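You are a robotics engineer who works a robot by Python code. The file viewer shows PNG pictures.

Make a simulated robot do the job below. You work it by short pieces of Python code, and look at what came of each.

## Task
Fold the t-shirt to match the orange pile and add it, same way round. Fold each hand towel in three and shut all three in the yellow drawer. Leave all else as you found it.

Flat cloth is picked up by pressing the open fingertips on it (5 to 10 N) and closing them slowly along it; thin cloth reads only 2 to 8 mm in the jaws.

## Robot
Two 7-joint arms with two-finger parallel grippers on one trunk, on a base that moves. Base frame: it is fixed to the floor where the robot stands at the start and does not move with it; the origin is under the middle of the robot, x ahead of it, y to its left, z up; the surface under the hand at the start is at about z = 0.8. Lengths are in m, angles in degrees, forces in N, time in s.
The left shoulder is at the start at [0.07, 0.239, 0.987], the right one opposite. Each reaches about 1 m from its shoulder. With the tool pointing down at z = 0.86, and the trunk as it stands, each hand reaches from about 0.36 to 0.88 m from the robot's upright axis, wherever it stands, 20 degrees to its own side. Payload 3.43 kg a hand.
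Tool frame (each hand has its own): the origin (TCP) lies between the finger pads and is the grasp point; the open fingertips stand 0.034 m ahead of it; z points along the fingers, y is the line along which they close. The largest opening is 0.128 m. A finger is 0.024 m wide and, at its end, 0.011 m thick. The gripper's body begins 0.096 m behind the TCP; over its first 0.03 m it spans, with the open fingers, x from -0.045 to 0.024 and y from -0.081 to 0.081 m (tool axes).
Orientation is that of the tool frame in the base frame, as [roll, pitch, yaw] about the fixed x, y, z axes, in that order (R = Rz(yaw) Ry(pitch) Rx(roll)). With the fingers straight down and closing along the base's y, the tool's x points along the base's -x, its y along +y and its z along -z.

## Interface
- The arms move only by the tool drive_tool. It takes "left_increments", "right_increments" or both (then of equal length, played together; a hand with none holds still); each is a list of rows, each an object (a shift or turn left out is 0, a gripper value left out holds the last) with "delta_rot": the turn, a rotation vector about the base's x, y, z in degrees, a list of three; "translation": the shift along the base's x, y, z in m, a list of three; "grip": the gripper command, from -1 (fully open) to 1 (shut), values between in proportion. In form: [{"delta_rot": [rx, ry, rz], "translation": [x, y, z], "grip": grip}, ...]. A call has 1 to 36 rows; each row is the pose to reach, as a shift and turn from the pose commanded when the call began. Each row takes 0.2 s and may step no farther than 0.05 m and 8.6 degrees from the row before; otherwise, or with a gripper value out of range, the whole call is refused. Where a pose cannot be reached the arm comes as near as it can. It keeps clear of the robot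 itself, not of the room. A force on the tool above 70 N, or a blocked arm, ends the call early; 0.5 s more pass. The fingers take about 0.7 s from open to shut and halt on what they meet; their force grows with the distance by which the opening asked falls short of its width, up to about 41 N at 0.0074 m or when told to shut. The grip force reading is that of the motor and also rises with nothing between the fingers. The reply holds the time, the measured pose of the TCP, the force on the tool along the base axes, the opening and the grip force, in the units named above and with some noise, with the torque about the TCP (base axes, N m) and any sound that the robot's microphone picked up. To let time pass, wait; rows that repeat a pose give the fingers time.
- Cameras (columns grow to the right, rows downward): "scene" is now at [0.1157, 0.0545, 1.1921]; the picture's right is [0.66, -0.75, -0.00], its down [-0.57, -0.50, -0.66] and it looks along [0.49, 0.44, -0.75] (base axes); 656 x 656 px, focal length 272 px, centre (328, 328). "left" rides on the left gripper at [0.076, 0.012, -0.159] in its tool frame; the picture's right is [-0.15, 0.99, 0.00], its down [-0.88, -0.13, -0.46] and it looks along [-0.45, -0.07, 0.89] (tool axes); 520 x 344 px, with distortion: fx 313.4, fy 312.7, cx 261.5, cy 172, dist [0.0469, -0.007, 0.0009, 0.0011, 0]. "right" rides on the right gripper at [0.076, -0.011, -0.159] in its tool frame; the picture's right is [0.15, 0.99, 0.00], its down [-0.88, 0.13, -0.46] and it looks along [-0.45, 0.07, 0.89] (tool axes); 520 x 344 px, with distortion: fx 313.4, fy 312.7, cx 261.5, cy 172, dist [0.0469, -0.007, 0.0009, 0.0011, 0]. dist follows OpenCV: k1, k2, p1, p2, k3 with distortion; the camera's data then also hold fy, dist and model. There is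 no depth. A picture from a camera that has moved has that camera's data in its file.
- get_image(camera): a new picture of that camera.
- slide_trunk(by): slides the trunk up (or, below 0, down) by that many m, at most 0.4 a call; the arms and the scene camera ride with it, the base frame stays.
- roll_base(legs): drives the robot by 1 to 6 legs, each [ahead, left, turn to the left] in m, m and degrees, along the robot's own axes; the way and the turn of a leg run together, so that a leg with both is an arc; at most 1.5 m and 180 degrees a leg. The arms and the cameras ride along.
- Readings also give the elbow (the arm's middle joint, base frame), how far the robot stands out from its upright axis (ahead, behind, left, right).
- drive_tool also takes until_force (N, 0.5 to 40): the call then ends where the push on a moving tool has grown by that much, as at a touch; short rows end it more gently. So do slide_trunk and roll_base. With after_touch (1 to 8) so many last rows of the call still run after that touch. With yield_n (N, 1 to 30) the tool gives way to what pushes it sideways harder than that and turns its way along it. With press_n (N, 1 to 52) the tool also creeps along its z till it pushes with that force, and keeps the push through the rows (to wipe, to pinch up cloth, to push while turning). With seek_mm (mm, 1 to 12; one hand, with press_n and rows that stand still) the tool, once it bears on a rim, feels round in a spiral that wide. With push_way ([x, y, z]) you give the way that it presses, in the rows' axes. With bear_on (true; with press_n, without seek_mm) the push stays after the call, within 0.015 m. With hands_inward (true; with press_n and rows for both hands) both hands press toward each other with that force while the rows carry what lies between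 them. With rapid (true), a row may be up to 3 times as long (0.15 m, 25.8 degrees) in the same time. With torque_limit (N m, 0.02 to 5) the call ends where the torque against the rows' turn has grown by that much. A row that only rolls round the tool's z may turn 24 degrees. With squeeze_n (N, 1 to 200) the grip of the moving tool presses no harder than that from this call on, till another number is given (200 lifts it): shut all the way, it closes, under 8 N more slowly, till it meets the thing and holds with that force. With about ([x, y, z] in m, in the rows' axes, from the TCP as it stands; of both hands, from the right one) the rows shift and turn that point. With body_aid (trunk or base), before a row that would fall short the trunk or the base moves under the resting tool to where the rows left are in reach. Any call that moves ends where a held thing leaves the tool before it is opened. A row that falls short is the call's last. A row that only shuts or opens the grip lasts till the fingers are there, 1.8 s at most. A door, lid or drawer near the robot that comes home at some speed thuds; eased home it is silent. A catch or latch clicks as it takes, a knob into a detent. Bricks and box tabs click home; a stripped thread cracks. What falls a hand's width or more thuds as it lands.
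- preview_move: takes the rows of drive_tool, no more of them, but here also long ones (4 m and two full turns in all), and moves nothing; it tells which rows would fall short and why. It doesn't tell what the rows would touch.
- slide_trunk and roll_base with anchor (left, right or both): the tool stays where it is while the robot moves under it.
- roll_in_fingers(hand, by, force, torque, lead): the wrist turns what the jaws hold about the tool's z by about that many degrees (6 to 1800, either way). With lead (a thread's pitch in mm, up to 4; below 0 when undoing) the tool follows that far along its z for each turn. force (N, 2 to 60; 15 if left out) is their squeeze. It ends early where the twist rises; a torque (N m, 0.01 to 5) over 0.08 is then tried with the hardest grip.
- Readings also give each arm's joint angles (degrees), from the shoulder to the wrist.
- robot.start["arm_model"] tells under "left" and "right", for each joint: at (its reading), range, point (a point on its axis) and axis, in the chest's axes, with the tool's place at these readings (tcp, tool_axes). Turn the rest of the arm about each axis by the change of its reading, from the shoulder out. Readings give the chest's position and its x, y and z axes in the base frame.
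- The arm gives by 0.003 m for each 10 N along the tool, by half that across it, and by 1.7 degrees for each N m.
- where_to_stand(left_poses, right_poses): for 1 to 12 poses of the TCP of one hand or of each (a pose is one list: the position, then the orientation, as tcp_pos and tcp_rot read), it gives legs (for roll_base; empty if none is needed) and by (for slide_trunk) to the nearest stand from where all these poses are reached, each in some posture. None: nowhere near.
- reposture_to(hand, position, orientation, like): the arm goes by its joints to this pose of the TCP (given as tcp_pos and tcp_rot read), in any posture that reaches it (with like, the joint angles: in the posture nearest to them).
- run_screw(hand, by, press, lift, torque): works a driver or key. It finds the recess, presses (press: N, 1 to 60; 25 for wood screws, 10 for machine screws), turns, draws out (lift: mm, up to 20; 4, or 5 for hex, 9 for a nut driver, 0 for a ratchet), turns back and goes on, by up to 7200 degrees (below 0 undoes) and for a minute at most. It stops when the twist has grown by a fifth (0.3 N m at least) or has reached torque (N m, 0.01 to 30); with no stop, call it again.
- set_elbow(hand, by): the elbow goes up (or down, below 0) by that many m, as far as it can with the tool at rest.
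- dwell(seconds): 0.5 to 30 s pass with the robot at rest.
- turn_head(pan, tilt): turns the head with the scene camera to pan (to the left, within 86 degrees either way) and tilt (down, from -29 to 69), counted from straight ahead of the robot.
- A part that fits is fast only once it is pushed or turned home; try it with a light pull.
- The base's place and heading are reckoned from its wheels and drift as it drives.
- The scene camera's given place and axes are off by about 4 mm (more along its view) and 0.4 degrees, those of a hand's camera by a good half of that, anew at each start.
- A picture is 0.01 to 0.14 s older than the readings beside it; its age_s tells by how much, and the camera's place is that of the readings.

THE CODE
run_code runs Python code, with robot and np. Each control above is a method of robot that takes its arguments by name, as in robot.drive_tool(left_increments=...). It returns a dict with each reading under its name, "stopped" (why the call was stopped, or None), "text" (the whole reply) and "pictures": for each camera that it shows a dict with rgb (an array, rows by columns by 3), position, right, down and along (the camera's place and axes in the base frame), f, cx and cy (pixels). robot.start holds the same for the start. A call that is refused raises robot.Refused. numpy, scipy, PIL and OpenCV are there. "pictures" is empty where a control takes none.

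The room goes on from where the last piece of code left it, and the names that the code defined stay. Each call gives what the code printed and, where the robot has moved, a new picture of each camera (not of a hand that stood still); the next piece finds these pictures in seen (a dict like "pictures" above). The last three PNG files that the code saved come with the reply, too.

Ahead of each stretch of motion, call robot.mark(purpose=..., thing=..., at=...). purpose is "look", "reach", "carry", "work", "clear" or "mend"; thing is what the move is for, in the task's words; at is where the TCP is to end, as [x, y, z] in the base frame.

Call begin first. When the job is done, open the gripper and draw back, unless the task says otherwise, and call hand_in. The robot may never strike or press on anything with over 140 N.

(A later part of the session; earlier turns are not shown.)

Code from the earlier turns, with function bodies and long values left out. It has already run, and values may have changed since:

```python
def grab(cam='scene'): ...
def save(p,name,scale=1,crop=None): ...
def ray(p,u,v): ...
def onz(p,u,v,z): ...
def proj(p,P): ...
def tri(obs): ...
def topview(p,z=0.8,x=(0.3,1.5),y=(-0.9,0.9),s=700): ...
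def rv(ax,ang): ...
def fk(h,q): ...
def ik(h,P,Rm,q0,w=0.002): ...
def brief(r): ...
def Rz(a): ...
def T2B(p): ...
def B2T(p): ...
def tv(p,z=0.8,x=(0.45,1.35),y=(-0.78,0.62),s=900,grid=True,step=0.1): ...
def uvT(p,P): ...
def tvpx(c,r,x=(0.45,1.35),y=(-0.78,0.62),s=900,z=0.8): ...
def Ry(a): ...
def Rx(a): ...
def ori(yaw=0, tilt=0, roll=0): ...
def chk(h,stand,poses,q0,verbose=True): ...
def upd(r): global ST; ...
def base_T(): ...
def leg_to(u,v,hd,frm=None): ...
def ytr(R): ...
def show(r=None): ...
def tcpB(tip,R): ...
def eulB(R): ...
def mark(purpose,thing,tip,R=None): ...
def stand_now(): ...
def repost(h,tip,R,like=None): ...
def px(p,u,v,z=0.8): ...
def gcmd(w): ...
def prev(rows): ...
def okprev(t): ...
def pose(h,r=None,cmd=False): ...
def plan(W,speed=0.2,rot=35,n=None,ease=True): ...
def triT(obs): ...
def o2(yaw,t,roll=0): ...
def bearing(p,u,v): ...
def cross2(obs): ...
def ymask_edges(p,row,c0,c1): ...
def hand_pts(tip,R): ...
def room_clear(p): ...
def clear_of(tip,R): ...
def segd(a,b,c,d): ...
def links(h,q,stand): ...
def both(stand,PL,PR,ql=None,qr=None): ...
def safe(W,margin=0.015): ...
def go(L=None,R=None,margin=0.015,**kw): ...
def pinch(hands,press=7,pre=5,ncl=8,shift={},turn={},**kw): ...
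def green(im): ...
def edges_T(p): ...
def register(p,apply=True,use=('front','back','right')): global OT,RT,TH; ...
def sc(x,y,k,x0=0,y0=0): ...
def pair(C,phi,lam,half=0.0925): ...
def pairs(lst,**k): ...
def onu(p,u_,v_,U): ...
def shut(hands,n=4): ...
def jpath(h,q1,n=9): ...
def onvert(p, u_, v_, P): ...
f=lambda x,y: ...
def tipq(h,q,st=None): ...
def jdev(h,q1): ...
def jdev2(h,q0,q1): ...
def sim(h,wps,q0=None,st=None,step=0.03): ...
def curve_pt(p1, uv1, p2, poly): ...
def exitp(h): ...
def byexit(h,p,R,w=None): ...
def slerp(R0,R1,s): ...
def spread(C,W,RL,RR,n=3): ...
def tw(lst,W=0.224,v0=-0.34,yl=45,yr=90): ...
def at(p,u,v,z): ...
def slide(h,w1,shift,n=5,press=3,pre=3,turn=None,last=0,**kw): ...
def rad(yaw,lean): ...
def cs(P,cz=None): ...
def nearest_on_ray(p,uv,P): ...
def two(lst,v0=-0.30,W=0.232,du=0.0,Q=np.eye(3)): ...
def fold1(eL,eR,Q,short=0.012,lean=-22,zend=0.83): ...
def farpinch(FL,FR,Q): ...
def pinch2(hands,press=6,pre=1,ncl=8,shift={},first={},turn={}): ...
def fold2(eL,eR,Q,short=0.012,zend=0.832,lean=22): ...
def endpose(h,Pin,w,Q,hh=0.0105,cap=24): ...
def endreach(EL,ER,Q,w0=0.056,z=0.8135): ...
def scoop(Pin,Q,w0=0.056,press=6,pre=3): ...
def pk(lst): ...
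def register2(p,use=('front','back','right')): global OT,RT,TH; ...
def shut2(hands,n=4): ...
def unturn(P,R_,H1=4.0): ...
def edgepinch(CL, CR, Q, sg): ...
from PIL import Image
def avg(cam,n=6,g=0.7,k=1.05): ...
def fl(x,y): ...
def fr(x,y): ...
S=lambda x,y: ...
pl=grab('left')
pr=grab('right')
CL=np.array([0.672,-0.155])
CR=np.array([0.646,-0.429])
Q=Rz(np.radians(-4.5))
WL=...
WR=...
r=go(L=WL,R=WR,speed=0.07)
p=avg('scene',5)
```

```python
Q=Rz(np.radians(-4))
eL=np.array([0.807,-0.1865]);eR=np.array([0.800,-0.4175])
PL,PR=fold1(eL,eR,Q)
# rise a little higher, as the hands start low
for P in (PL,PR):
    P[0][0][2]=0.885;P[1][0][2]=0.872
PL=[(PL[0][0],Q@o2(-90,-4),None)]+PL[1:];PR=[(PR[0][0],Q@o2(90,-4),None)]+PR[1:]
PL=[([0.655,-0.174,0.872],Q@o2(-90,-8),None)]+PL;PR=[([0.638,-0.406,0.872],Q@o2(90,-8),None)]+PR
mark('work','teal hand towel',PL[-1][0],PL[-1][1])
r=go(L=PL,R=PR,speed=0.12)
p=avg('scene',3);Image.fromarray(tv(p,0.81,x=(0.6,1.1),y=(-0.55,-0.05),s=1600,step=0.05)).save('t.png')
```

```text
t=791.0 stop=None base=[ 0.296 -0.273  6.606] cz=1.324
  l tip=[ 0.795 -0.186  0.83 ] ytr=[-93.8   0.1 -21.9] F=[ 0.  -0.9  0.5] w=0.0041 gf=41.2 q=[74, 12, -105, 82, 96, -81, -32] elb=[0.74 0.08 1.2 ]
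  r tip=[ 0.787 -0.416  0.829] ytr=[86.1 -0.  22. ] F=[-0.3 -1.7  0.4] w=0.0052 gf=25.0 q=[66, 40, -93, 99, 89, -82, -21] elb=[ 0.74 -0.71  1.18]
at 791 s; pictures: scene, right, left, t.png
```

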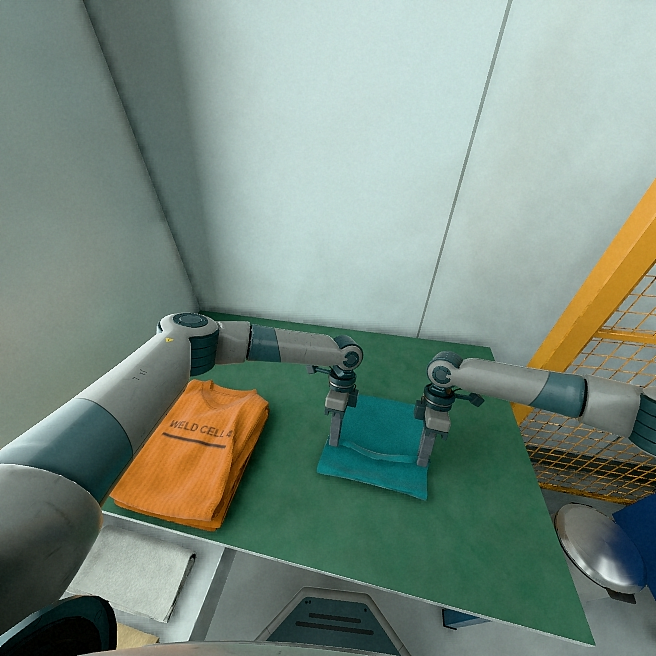

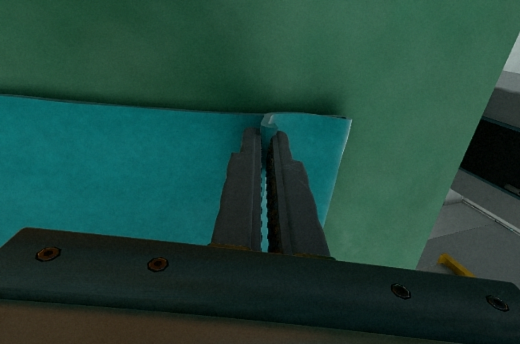

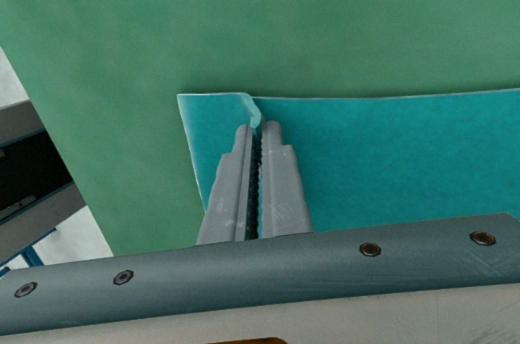

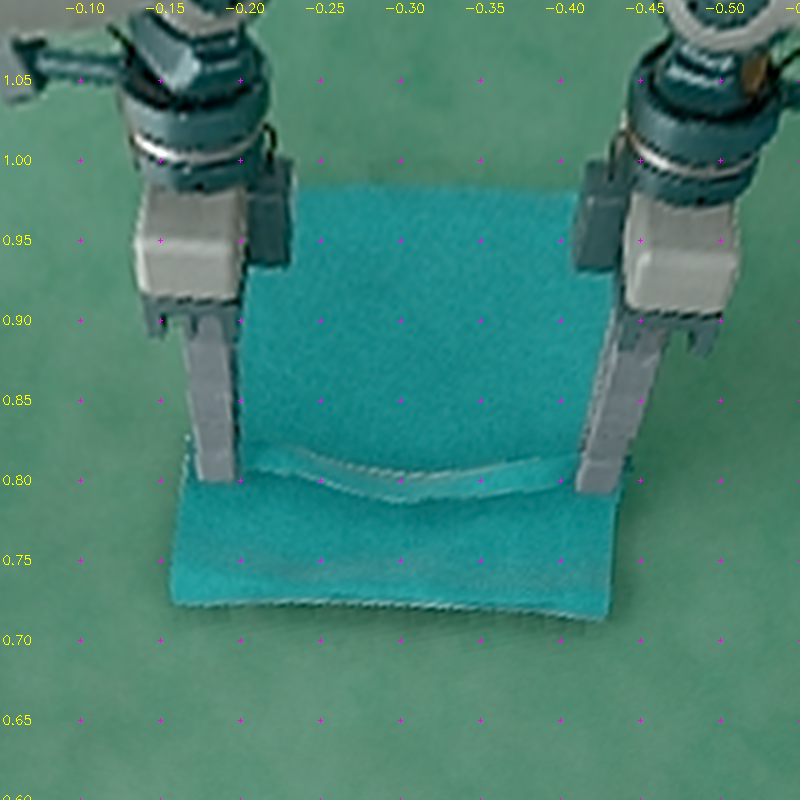

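```python
d=Q[:,0];n=Q[:,1]
RL=Q@o2(-90,-22);RR=Q@o2(90,-22)
aL=np.array([0.795,-0.1865,0.819])+d*0.009;aR=np.array([0.787,-0.4165,0.819])+d*0.012
r=go(L=[(aL,RL,None)],R=[(aR,RR,None)],speed=0.04,quiet=True)
FL=np.array([0.985,-0.178,0]);FR=np.array([0.978,-0.45,0])
tL=FL-d*0.025-n*0.021+[0,0,0.86];tR=FR-d*0.025+n*0.021+[0,0,0.86]
mark('reach','teal hand towel',tL,Q@o2(-90,-3))
W={}
for h,a,R_,t,yw in (('L',aL,RL,tL,-90),('R',aR,RR,tR,90)):
    W[h]=[(a+d*0.003,R_,0.026),(a+d*0.042+[0,0,0.002],R_,0.026),(a+d*0.087+[0,0,0.041],Q@o2(yw,-14),0.04),(t,Q@o2(yw,-3),0.048)]
r=go(**W,speed=0.12)
p=avg('scene',3);Image.fromarray(tv(p,0.806,x=(0.6,1.1),y=(-0.55,-0.05),s=1600,step=0.05)).save('t.png')
```

```text
t=795.6 stop=None base=[ 0.296 -0.273  6.606] cz=1.324
  l tip=[ 0.959 -0.197  0.86 ] ytr=[-94.3  -0.1  -3.1] F=[-0.2 -0.6  0.1] w=0.0490 gf=0.1 q=[79, 7, -103, 66, 88, -74, -40] elb=[0.76 0.04 1.24]
  r tip=[ 0.954 -0.428  0.859] ytr=[85.9 -0.1  3.1] F=[-0.8 -0.5 -0.4] w=0.0464 gf=0.0 q=[72, 37, -91, 87, 79, -79, -28] elb=[ 0.76 -0.69  1.21]
at 796 s; pictures: scene, right, left, t.png
```

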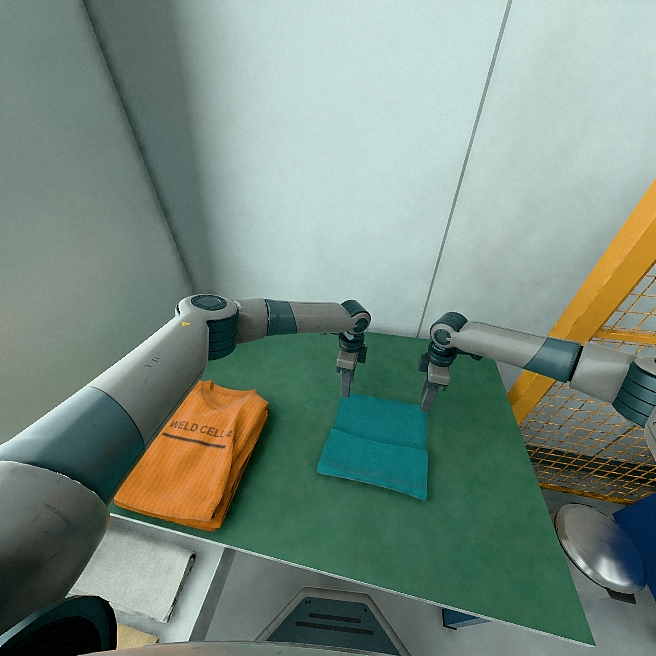

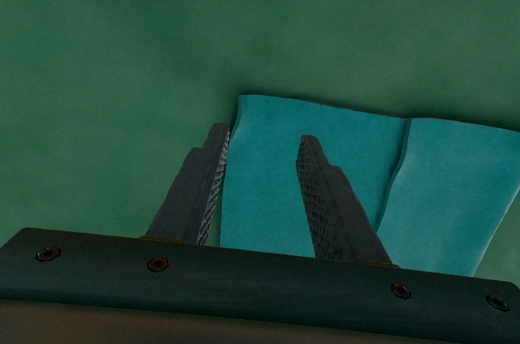

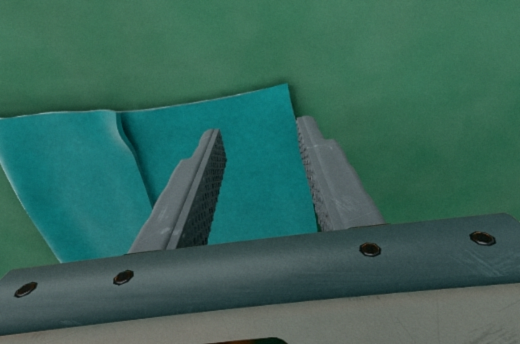

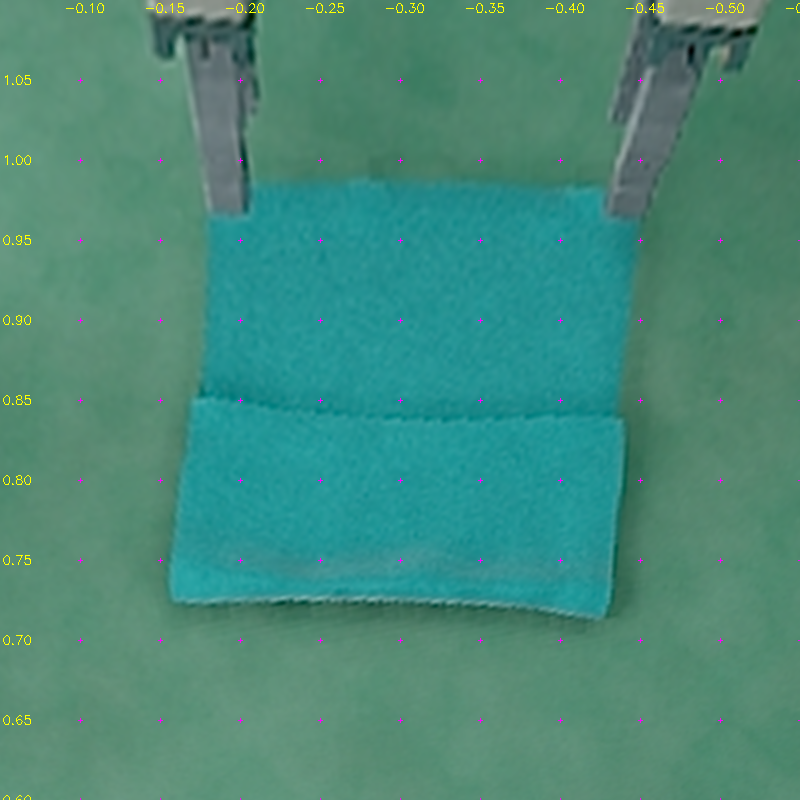

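```python
pl=grab('left');pr=grab('right')
FL=px(pl,288,84,0.803)[:2];FR=px(pr,239,95,0.803)[:2];print(FL,FR)
print(px(pl,113,110,0.808),px(pr,408,118,0.808))
FR=FR+np.array([0.002,-0.001])
r=edgepinch(FL,FR,Q,-1);print(r['stopped'])
p=avg('scene',3);Image.fromarray(tv(p,0.81,x=(0.6,1.1),y=(-0.55,-0.05),s=1600,step=0.05)).save('t.png')
```

```text
[ 0.982  -0.1754] [ 0.9699 -0.4447]
[ 0.8396 -0.1657  0.808 ] [ 0.8307 -0.4351  0.808 ]
t=800.6 stop=None base=[ 0.296 -0.273  6.606] cz=1.324
  l tip=[ 0.947 -0.194  0.803] ytr=[-93.8   0.3  -2.3] F=[ 4.2 -0.7  4.9] w=0.0043 gf=41.2 q=[75, 7, -105, 65, 85, -69, -40] elb=[0.75 0.04 1.2 ]
  r tip=[ 0.94  -0.422  0.803] ytr=[86.   0.1  2.7] F=[ 3.  -0.   6.3] w=0.0061 gf=14.0 q=[68, 36, -93, 85, 75, -74, -27] elb=[ 0.76 -0.68  1.18]
None
at 801 s; pictures: scene, right, left, t.png
```

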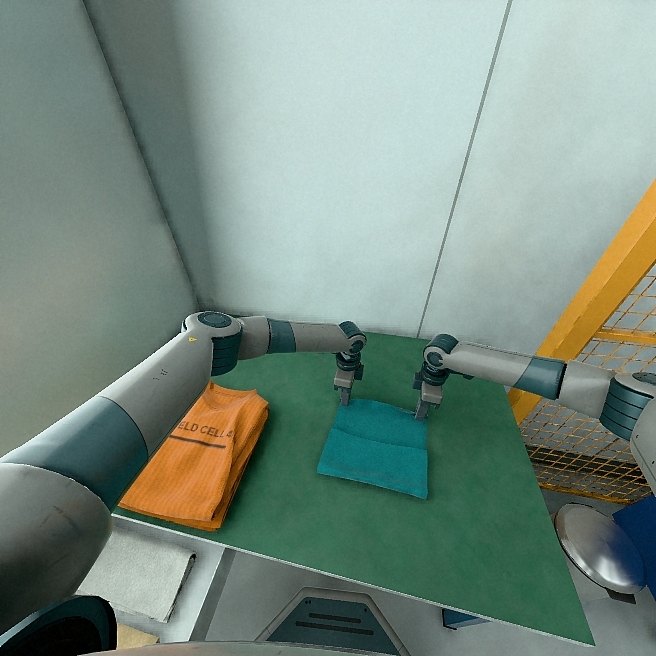

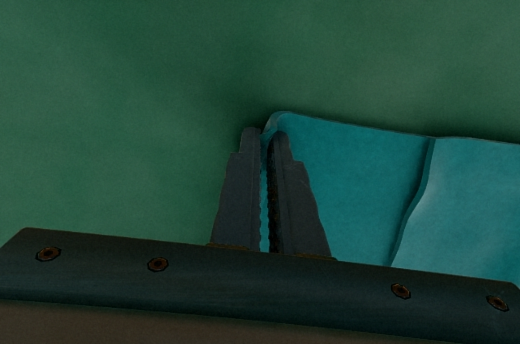

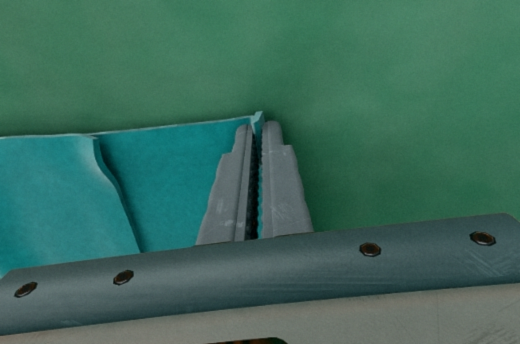

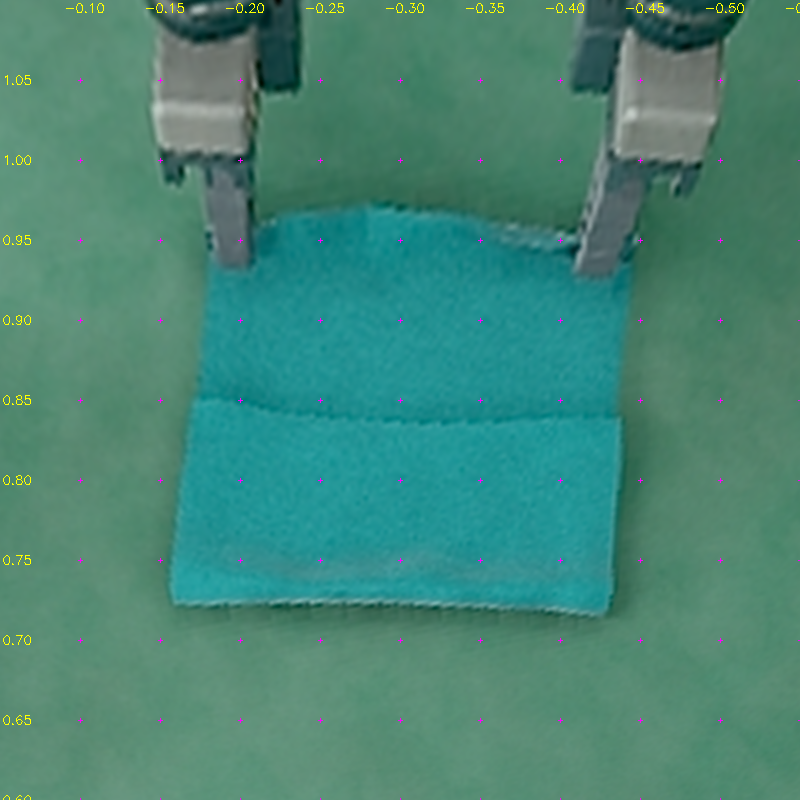

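```python
PL,PR=fold2([0.750,-0.1795],[0.744,-0.410],Q,short=0.009,lean=20)
PL[0]=(PL[0][0],PL[0][1],0.0);PR[0]=(PR[0][0],PR[0][1],0.0)
PL=[(pose('left')[0]+[0,0,0.008],pose('left')[1],0.0)]+PL;PR=[(pose('right')[0]+[0,0,0.008],pose('right')[1],0.0)]+PR
mark('work','teal hand towel',PL[-1][0],PL[-1][1])
r=go(L=PL,R=PR,speed=0.12)
p=avg('scene',3);Image.fromarray(tv(p,0.81,x=(0.6,1.1),y=(-0.55,-0.05),s=1600,step=0.05)).save('t.png')
pl=avg('left',2);pr=avg('right',2);save(pl,'l.png',4,(170,50,380,180));save(pr,'r.png',4,(140,50,360,180))
```

```text
t=804.1 stop=None base=[ 0.296 -0.273  6.606] cz=1.325
  l tip=[ 0.758 -0.179  0.831] ytr=[-94.2  -0.3  19.4] F=[ 0.1 -0.6  0.8] w=0.0041 gf=41.2 q=[74, 20, -115, 123, 39, -79, 15] elb=[0.71 0.14 1.2 ]
  r tip=[ 0.751 -0.411  0.831] ytr=[ 86.   -0.3 -19.7] F=[-0.3  0.3 -0.6] w=0.0043 gf=41.5 q=[58, 43, -102, 135, 31, -90, 18] elb=[ 0.71 -0.73  1.14]
at 804 s; pictures: scene, right, left, t.png, l.png, r.png
```

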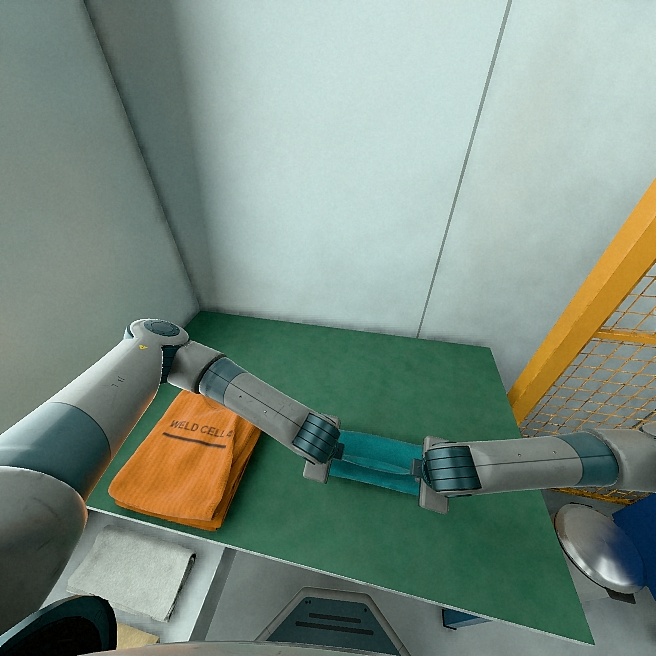

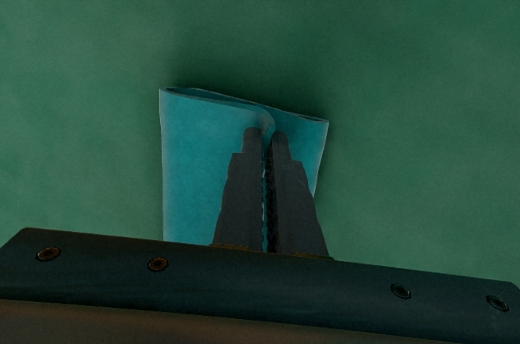

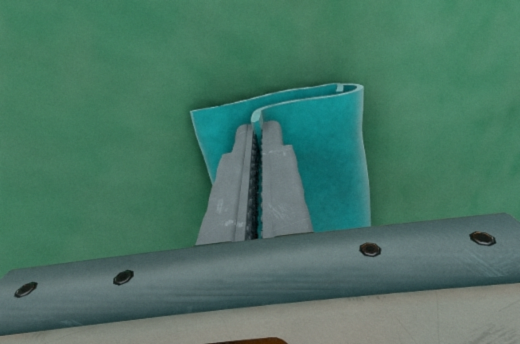

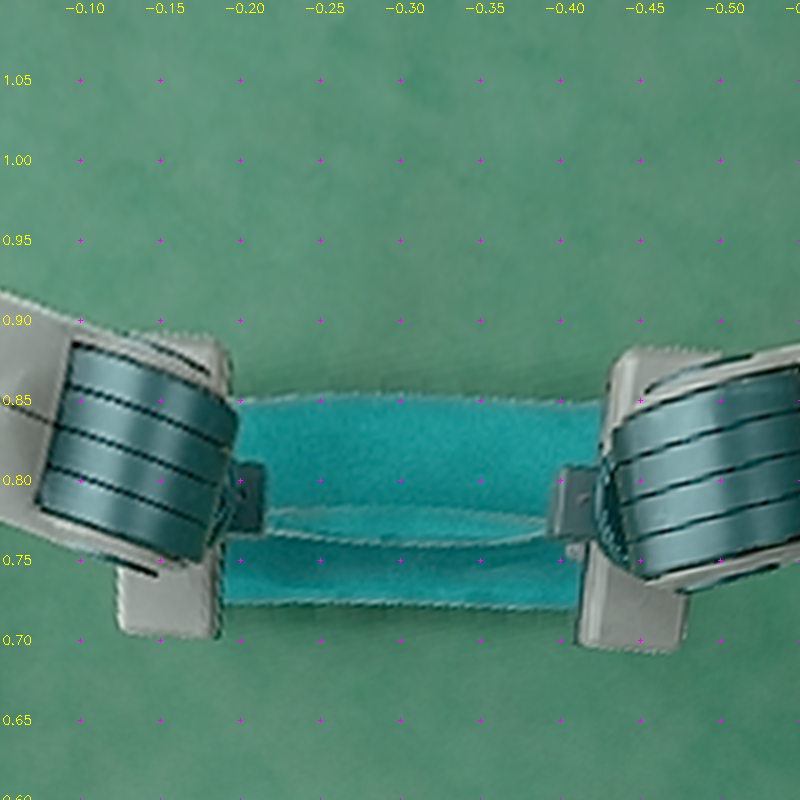

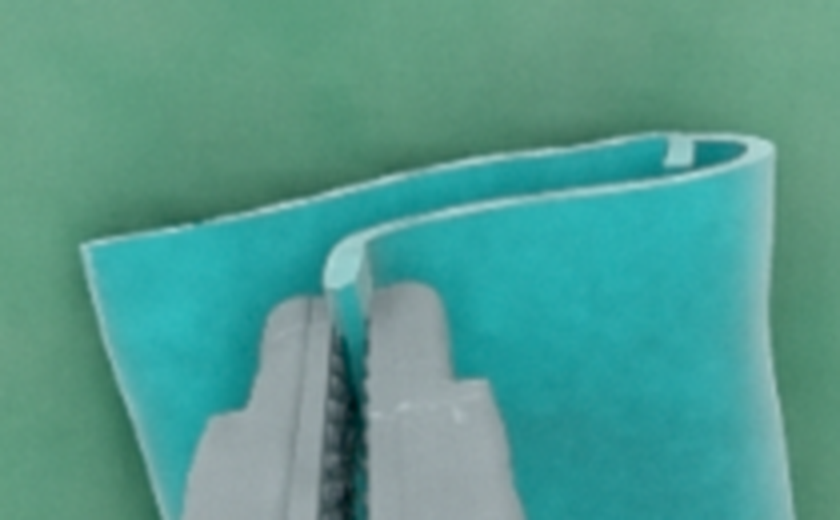

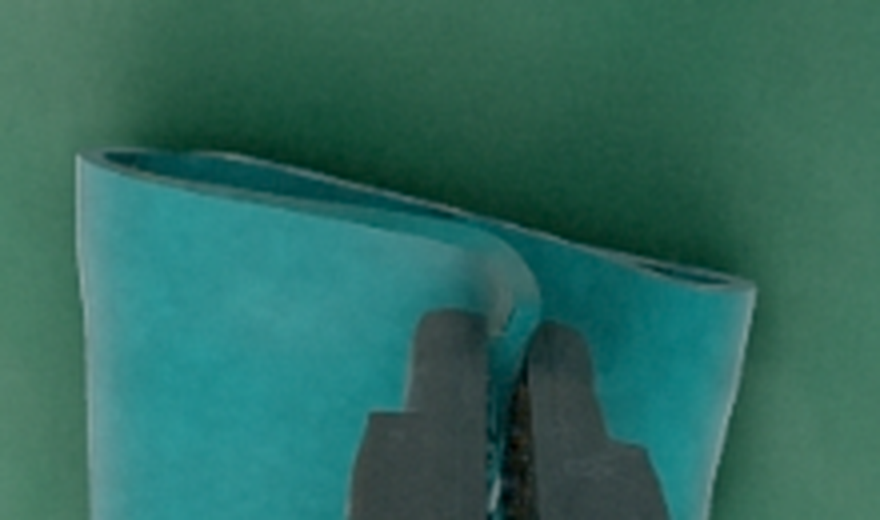

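```python
RL=Q@o2(-90,20);RR=Q@o2(90,20)
aL=np.array([0.753,-0.1755,0.826]);aR=np.array([0.746,-0.4105,0.826])
r=go(L=[(aL,RL,None)],R=[(aR,RR,None)],speed=0.04,quiet=True)
EL=np.array([0.787,-0.163,0]);ER=np.array([0.781,-0.434,0]);Qp=Rz(np.radians(-2))
tL=EL-n*0.022+[0,0,0.875];tR=ER+n*0.022+[0,0,0.875]
mark('reach','teal hand towel',tL,Qp@o2(0,0,-9))
WL=[(aL-d*0.003,RL,0.028),(aL-d*0.043+[0,0,0.002],Q@o2(-90,17),0.028),(aL-d*0.048+[0,0,0.049],Q@o2(-75,10),0.035),(tL,Qp@o2(0,0,-9),0.056)]
WR=[(aR-d*0.003,RR,0.028),(aR-d*0.043+[0,0,0.002],Q@o2(90,17),0.028),(aR-d*0.048+[0,0,0.049],Q@o2(75,8),0.035),(tR,Qp@o2(0,0,9),0.056)]
r=go(L=WL,R=WR,speed=0.12,rot=45)
p=avg('scene',3);Image.fromarray(tv(p,0.812,x=(0.6,1.1),y=(-0.55,-0.05),s=1600,step=0.05)).save('t.png')
```

```text
t=810.9 stop=None base=[ 0.296 -0.273  6.606] cz=1.325
  l tip=[ 0.785 -0.185  0.875] ytr=[-2.  -0.1 -8.7] F=[-0.8  0.3  0.3] w=0.0551 gf=0.0 q=[65, 26, -88, 111, 68, -81, 75] elb=[0.68 0.18 1.16]
  r tip=[ 0.783 -0.413  0.875] ytr=[-2.3 -0.4  8.9] F=[-0.8 -0.1 -0.7] w=0.0551 gf=0.1 q=[52, 50, -73, 124, 65, -84, 79] elb=[ 0.67 -0.78  1.15]
at 811 s; pictures: scene, right, left, t.png
```

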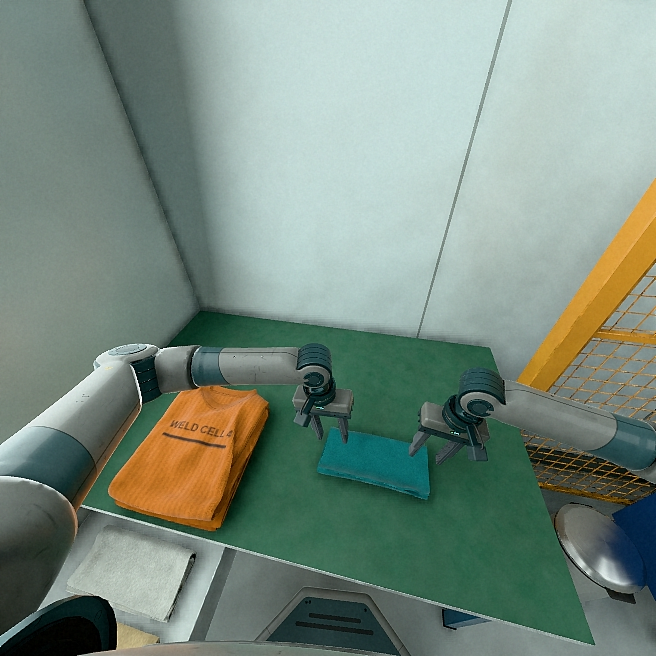

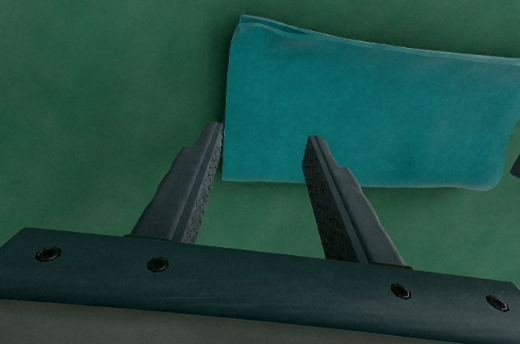

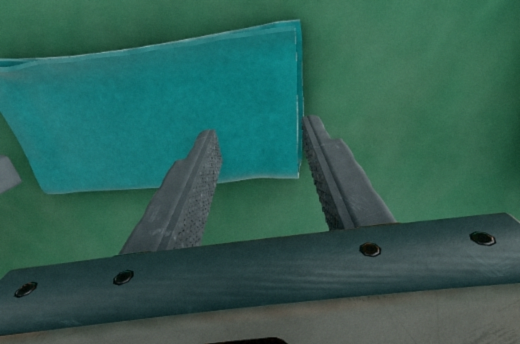

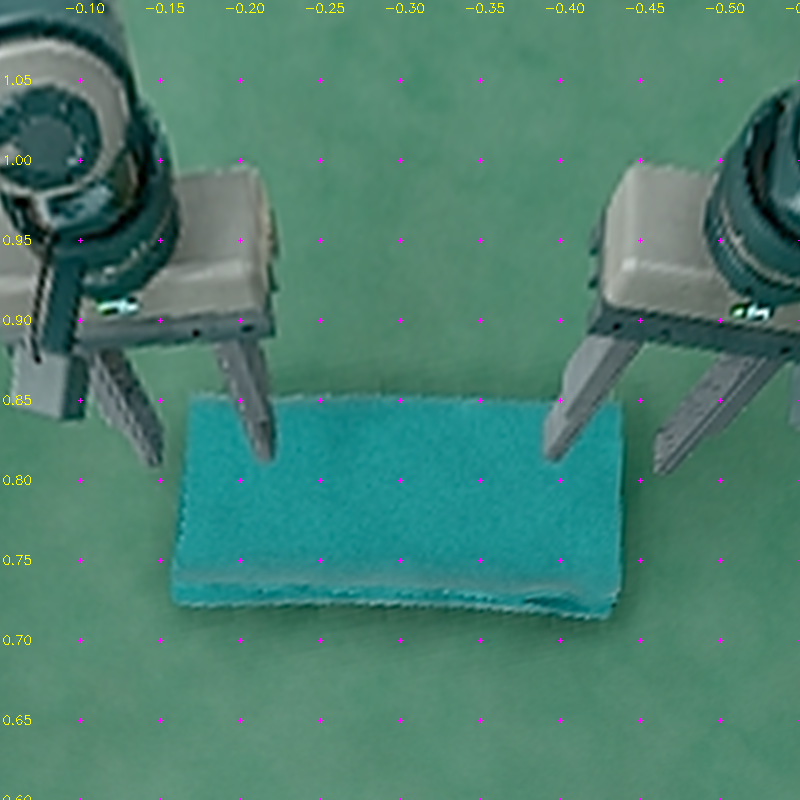

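```python
pl=grab('left');pr=grab('right')
print('L',px(pl,300,20,0.807),px(pl,302,100,0.807),px(pl,299,177,0.812))
print('R',px(pr,242,15,0.807),px(pr,227,80,0.812),px(pr,223,180,0.812))
```

```text
L [ 0.7202 -0.1546  0.807 ] [ 0.7786 -0.16    0.807 ] [ 0.8473 -0.1709  0.812 ]
R [ 0.7097 -0.4251  0.807 ] [ 0.7559 -0.4338  0.812 ] [ 0.846  -0.4323  0.812 ]
at 811 s; pictures: none, as the robot has not moved
```

```python
EL=np.array([0.786,-0.1615]);ER=np.array([0.780,-0.4345]);Q=Rz(np.radians(-2.5))
mark('reach','teal hand towel',[EL[0],EL[1]-0.022,0.81],o2(0,0,-9))
Pin=endreach(EL,ER,Q)
r=scoop(Pin,Q);print(r['stopped'])
```

```text
t=812.4 stop=None base=[ 0.296 -0.273  6.606] cz=1.324
  l tip=[ 0.785 -0.184  0.81 ] ytr=[-2.1 -0.1 -9.2] F=[-0.  -0.1  1.6] w=0.0551 gf=0.1 q=[61, 26, -91, 106, 64, -75, 72] elb=[0.67 0.17 1.13]
  r tip=[ 0.781 -0.412  0.809] ytr=[-2.2  0.1  9.1] F=[-0.7 -0.6  0.1] w=0.0551 gf=0.1 q=[47, 48, -77, 118, 58, -77, 77] elb=[ 0.66 -0.77  1.12]
t=815.7 stop=None base=[ 0.296 -0.273  6.606] cz=1.324
  l tip=[ 0.784 -0.204  0.81 ] ytr=[ -2.2   0.1 -23.9] F=[-0.8  3.4  4.6] w=0.0125 gf=38.8 q=[56, 31, -86, 105, 68, -63, 63] elb=[0.63 0.2  1.11]
  r tip=[ 0.782 -0.39   0.809] ytr=[-2.2  0.2 23.9] F=[-1.7 -3.6  4.7] w=0.0110 gf=37.1 q=[42, 53, -72, 117, 64, -60, 68] elb=[ 0.63 -0.8   1.12]
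None
at 816 s; pictures: scene, right, left
```

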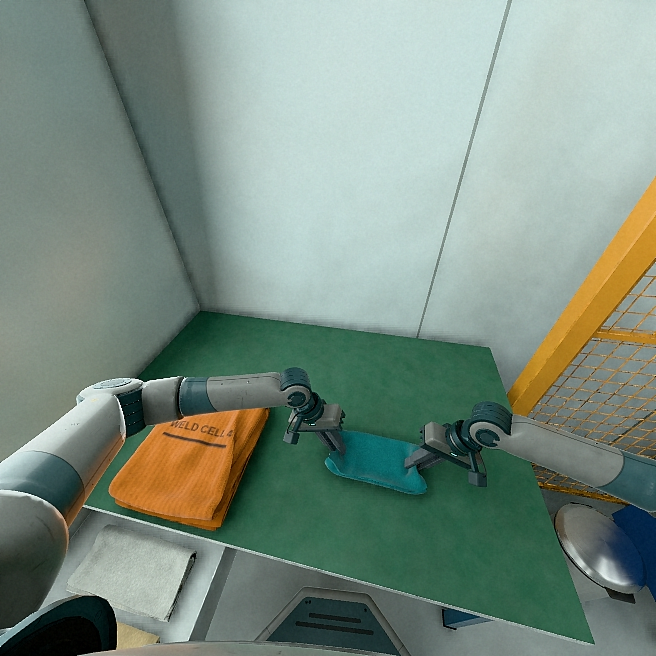

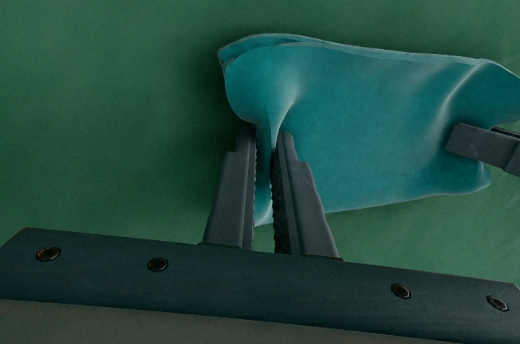

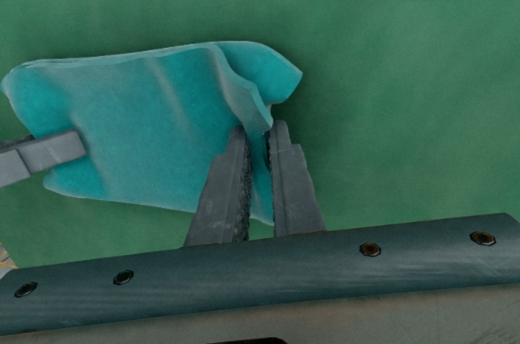

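```python
C=(pose('left')[0]+pose('right')[0])/2
PL,PR=pk([([C[0],C[1],0.82],-1.5,0.186,24,0.0),([C[0]+0.005,C[1],0.87],-1.5,0.183,24),([0.84,-0.29,0.99],-2,0.172,24)])
mark('carry','teal hand towel',PL[-1][0],PL[-1][1])
r=go(L=PL,R=PR,speed=0.12)
p=avg('scene',2);save(p,'s.png',4,(280,310,500,490))
```

```text
t=818.8 stop=None base=[ 0.296 -0.273  6.606] cz=1.324
  l tip=[ 0.843 -0.205  0.99 ] ytr=[ -2.  -0. -24.] F=[-0.7 -0.4 -0.6] w=0.0116 gf=38.5 q=[71, 30, -77, 107, 85, -75, 65] elb=[0.68 0.2  1.2 ]
  r tip=[ 0.838 -0.376  0.99 ] ytr=[-2.3  0.1 24.3] F=[-0.7  0.2 -1.8] w=0.0101 gf=41.0 q=[60, 52, -65, 121, 82, -76, 72] elb=[ 0.68 -0.79  1.19]
at 819 s; pictures: scene, right, left, s.png
```

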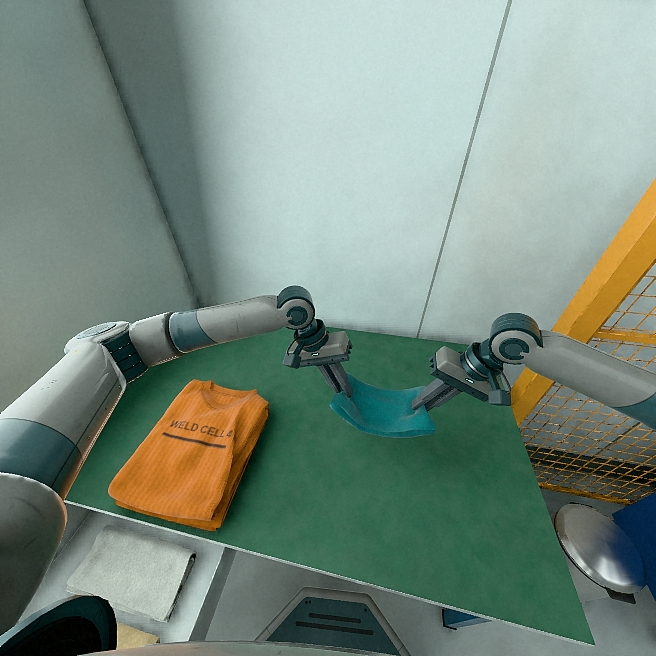

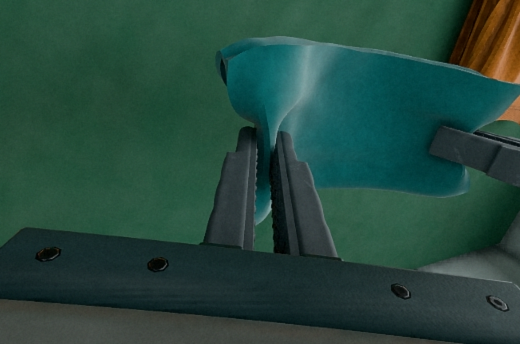

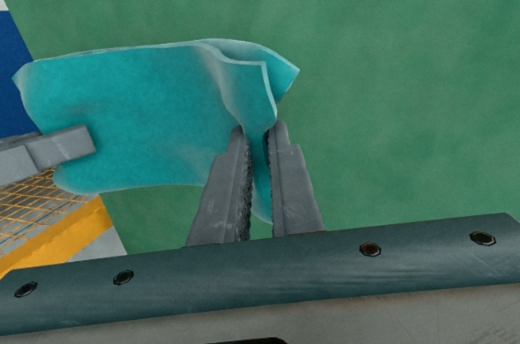

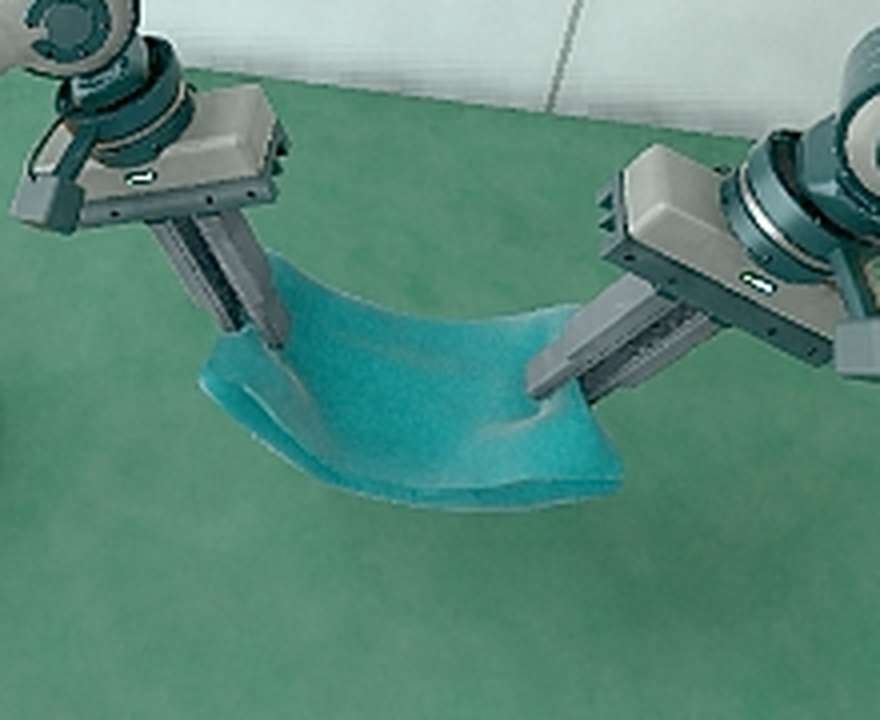

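```python
mark('carry','teal hand towel',[0.466,0.345,0.69],o2(0,0,-13))
r=upd(robot.roll_base(legs=[[0,0,49.5]]));show();print(r['stopped'])
p=grab('scene');register2(p);show()
p=avg('scene',4,g=1,k=1)
Image.fromarray(tv(p,0.672,x=(0.1,0.7),y=(-0.05,0.55),s=1400,step=0.05)).save('t.png')
```

```text
t=821.4 stop=None base=[ 0.302 -0.266 59.206] cz=1.324
  l tip=[0.578 0.201 0.989] ytr=[ 50.5  -0.3 -24.4] F=[-0.3 -0.1  0. ] w=0.0104 gf=33.9 q=[71, 30, -77, 107, 85, -75, 65] elb=[0.16 0.32 1.2 ]
  r tip=[0.71  0.093 0.989] ytr=[50.5  0.2 24.4] F=[-0.  -0.2 -1.3] w=0.0099 gf=41.3 q=[60, 52, -65, 121, 82, -76, 72] elb=[ 0.95 -0.28  1.19]
None
register {'front': 44, 'back': 59, 'right': 0} du,dv -0.0059 0.0000 dth -2.33 res 0.0023
register {'front': 46, 'back': 62, 'right': 0} du,dv 0.0000 -0.0000 dth 0.03 res 0.0018
t=821.4 stop=None base=[ 0.296 -0.266 56.91 ] cz=1.324
  l tip=[0.591 0.189 0.989] ytr=[ 48.2  -0.3 -24.4] F=[-0.3 -0.1  0. ] w=0.0104 gf=33.9 q=[71, 30, -77, 107, 85, -75, 65] elb=[0.18 0.33 1.2 ]
  r tip=[0.718 0.076 0.989] ytr=[48.2  0.2 24.4] F=[-0.1 -0.2 -1.3] w=0.0099 gf=41.3 q=[60, 52, -65, 121, 82, -76, 72] elb=[ 0.94 -0.31  1.19]
at 822 s; pictures: scene, right, left, t.png
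```

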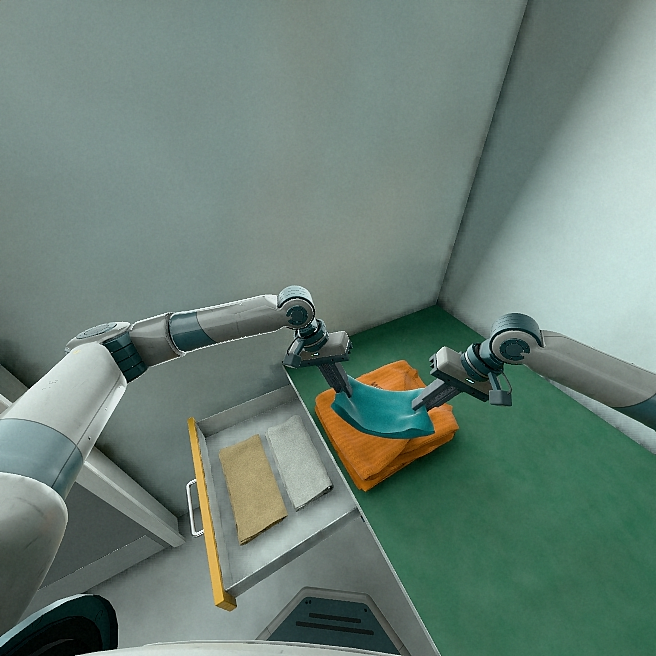

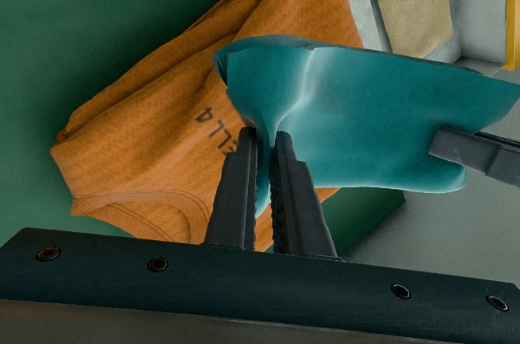

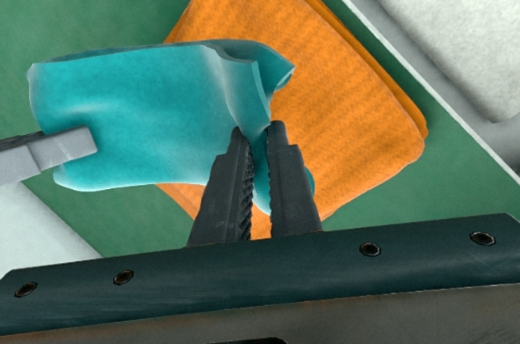

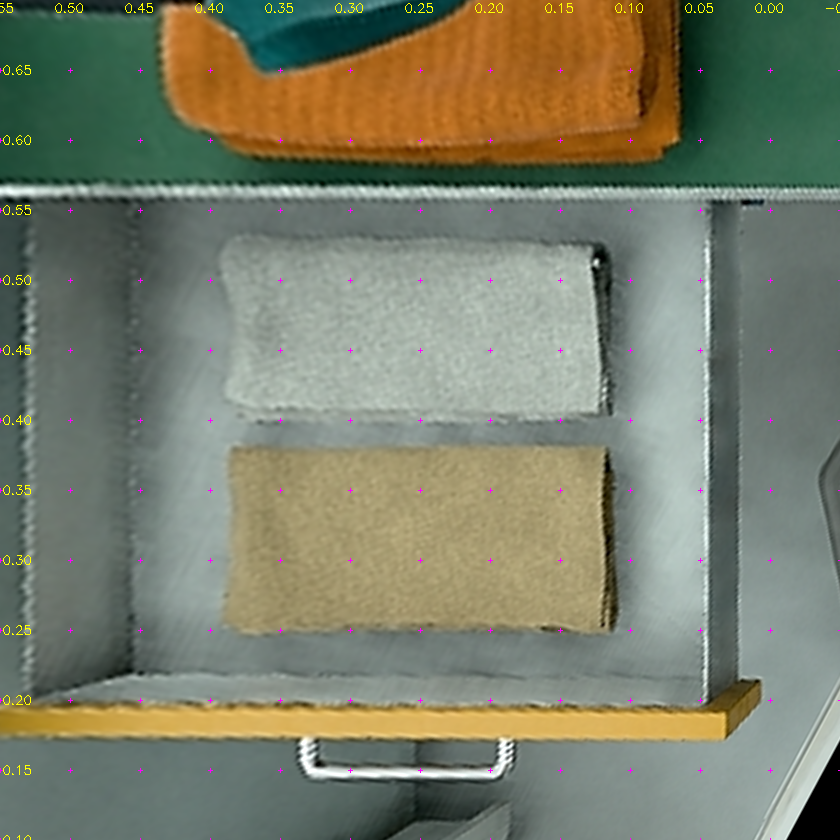

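```python
U=0.312;V=0.248
PL,PR=pk([([0.52,0.21,0.99],26,0.172,24),([U+0.03,0.245,0.93],4,0.172,22),([U,V,0.83],0,0.172,19),([U,V,0.735],0,0.177,15),([U,V,0.691],0,0.194,13)])
sim('left',PL);sim('right',PR)
mark('carry','teal hand towel',PL[-1][0],PL[-1][1])
r=go(L=PL,R=PR,speed=0.16)
p=grab('scene');Image.fromarray(tv(p,0.68,x=(0.1,0.7),y=(-0.05,0.55),s=1400,step=0.05)).save('t.png')
```

```text
l [0.48 0.29 0.99] [ 71  40 -75  96  98 -85  22] err 0.000 elb [0.1  0.33 1.22] max v 0.33
   l [0.34 0.33 0.93] [ 66  52 -77  95  97 -90 -11] err 0.000 elb [0.01 0.32 1.22] max v 0.33
   l [0.31 0.33 0.83] [ 59  51 -81  91  89 -81 -19] err 0.000 elb [0.01 0.3  1.18] max v 0.31
   l [0.31 0.34 0.74] [ 53  47 -83  84  81 -72 -22] err 0.000 elb [0.03 0.29 1.14] max v 0.30
   l [0.31 0.34 0.69] [ 50  44 -84  78  79 -68 -24] err 0.000 elb [0.04 0.28 1.12] max v 0.29
   r [0.56 0.13 0.99] [ 59  28 -70 130  58 -90 122] err 0.000 elb [ 0.87 -0.15  1.13] max v -0.15
   r [0.35 0.16 0.93] [  50   -5  -83  117   34 -107  157] err 0.000 elb [ 0.66 -0.03  1.06] max v -0.03
   r [0.31 0.16 0.83] [ 43  -7 -90 104  27 -99 158] err 0.000 elb [ 0.62 -0.05  1.02] max v -0.04
   r [0.31 0.16 0.74] [ 39  -7 -93  91  26 -88 154] err 0.000 elb [ 0.61 -0.07  1.  ] max v -0.06
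   r [0.31 0.15 0.69] [ 37  -7 -95  85  26 -83 153] err 0.000 elb [ 0.6  -0.09  0.99] max v -0.08
t=826.7 stop=None base=[ 0.296 -0.266 56.91 ] cz=1.324
  l tip=[0.312 0.342 0.69 ] ytr=[ -0.4   0.  -13.9] F=[ 0.3 -5.7  1.2] w=0.0101 gf=32.1 q=[50, 44, -83, 79, 79, -69, -24] elb=[0.04 0.28 1.12]
  r tip=[0.312 0.153 0.691] ytr=[-0.2  0.1 13.8] F=[-0.3  5.3  0. ] w=0.0096 gf=41.0 q=[36, -7, -93, 86, 24, -84, 152] elb=[ 0.6  -0.09  0.98]
at 827 s; pictures: scene, right, left, t.png
```

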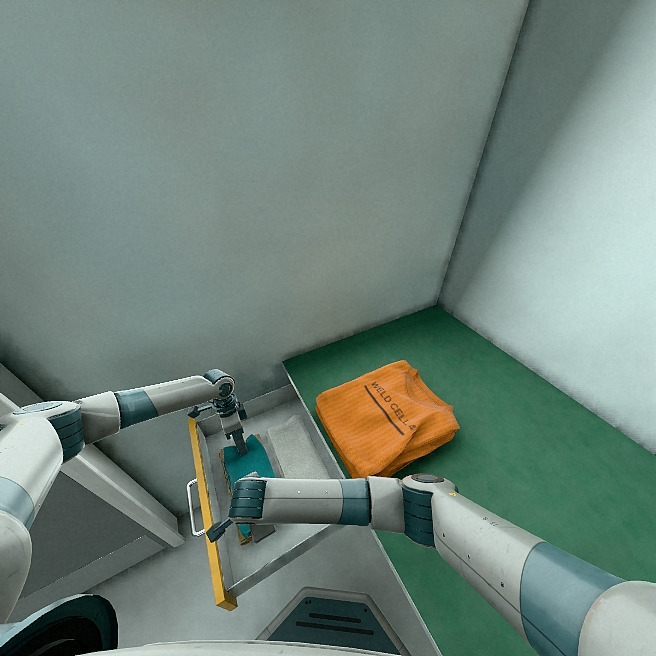

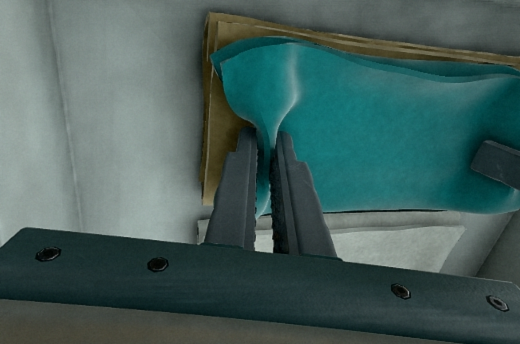

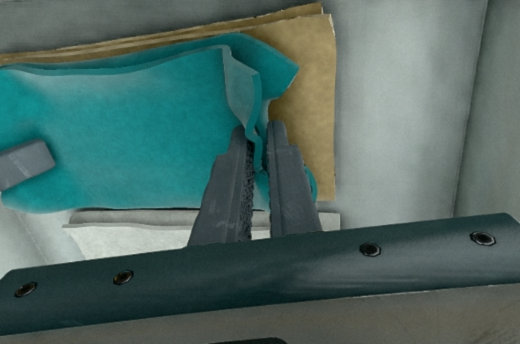

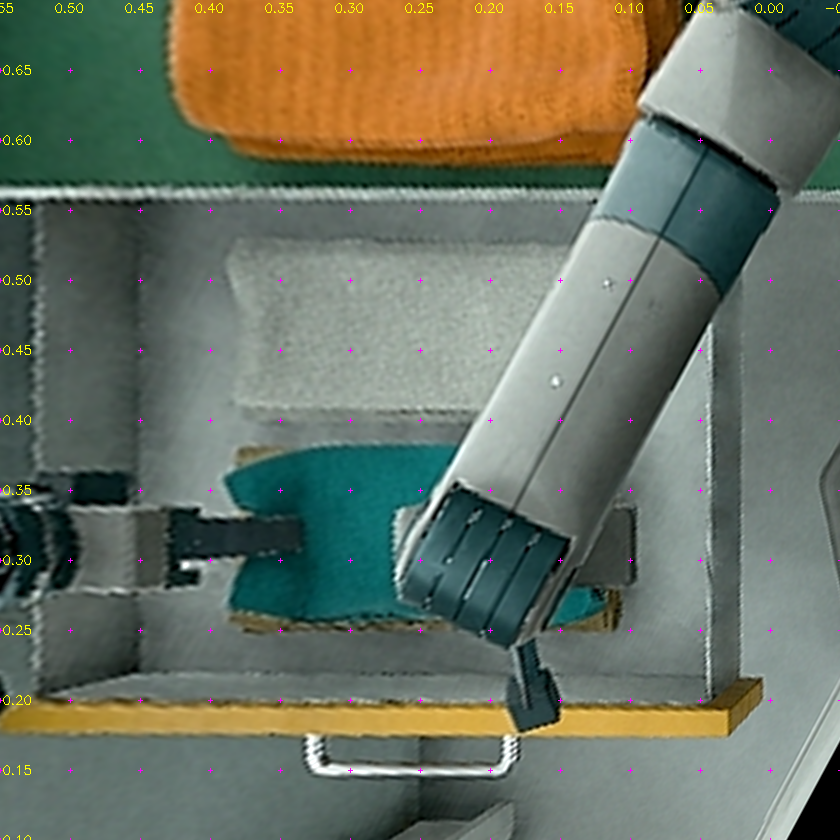

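```python
PL2,PR2=pk([([U,V,0.690],0,0.203,11,0.025),([U,V,0.692],0,0.24,6,0.056),([U,V,0.735],0,0.25,5,0.056)])
PL2.append(([0.27,0.35,0.87],o2(-8,4,-4),0.04));PR2.append(([0.40,0.06,0.93],o2(20,0,6),0.056))
mark('clear','teal hand towel',PL2[-1][0],PL2[-1][1])
r=go(L=PL2,R=PR2,speed=0.14)
p=avg('scene',4,g=1,k=1);Image.fromarray(tv(p,0.68,x=(0.1,0.7),y=(-0.05,0.55),s=1400,step=0.05)).save('t.png')
save(p,'s.png',3,(0,340,380,656))
```

```text
t=832.8 stop=None base=[ 0.296 -0.266 56.91 ] cz=1.324
  l tip=[0.271 0.351 0.871] ytr=[-7.6  4.8 -2.6] F=[ 0.9 -0.   0.5] w=0.0397 gf=0.1 q=[59, 63, -79, 111, 75, -76, -17] elb=[-0.07  0.28  1.22]
  r tip=[0.4   0.058 0.93 ] ytr=[20.3  1.7  4.7] F=[-0.6 -0.8 -0.6] w=0.0563 gf=0.0 q=[63, 2, -90, 126, 61, -104, 156] elb=[ 0.73 -0.01  1.13]
at 833 s; pictures: scene, right, left, t.png, s.png
```

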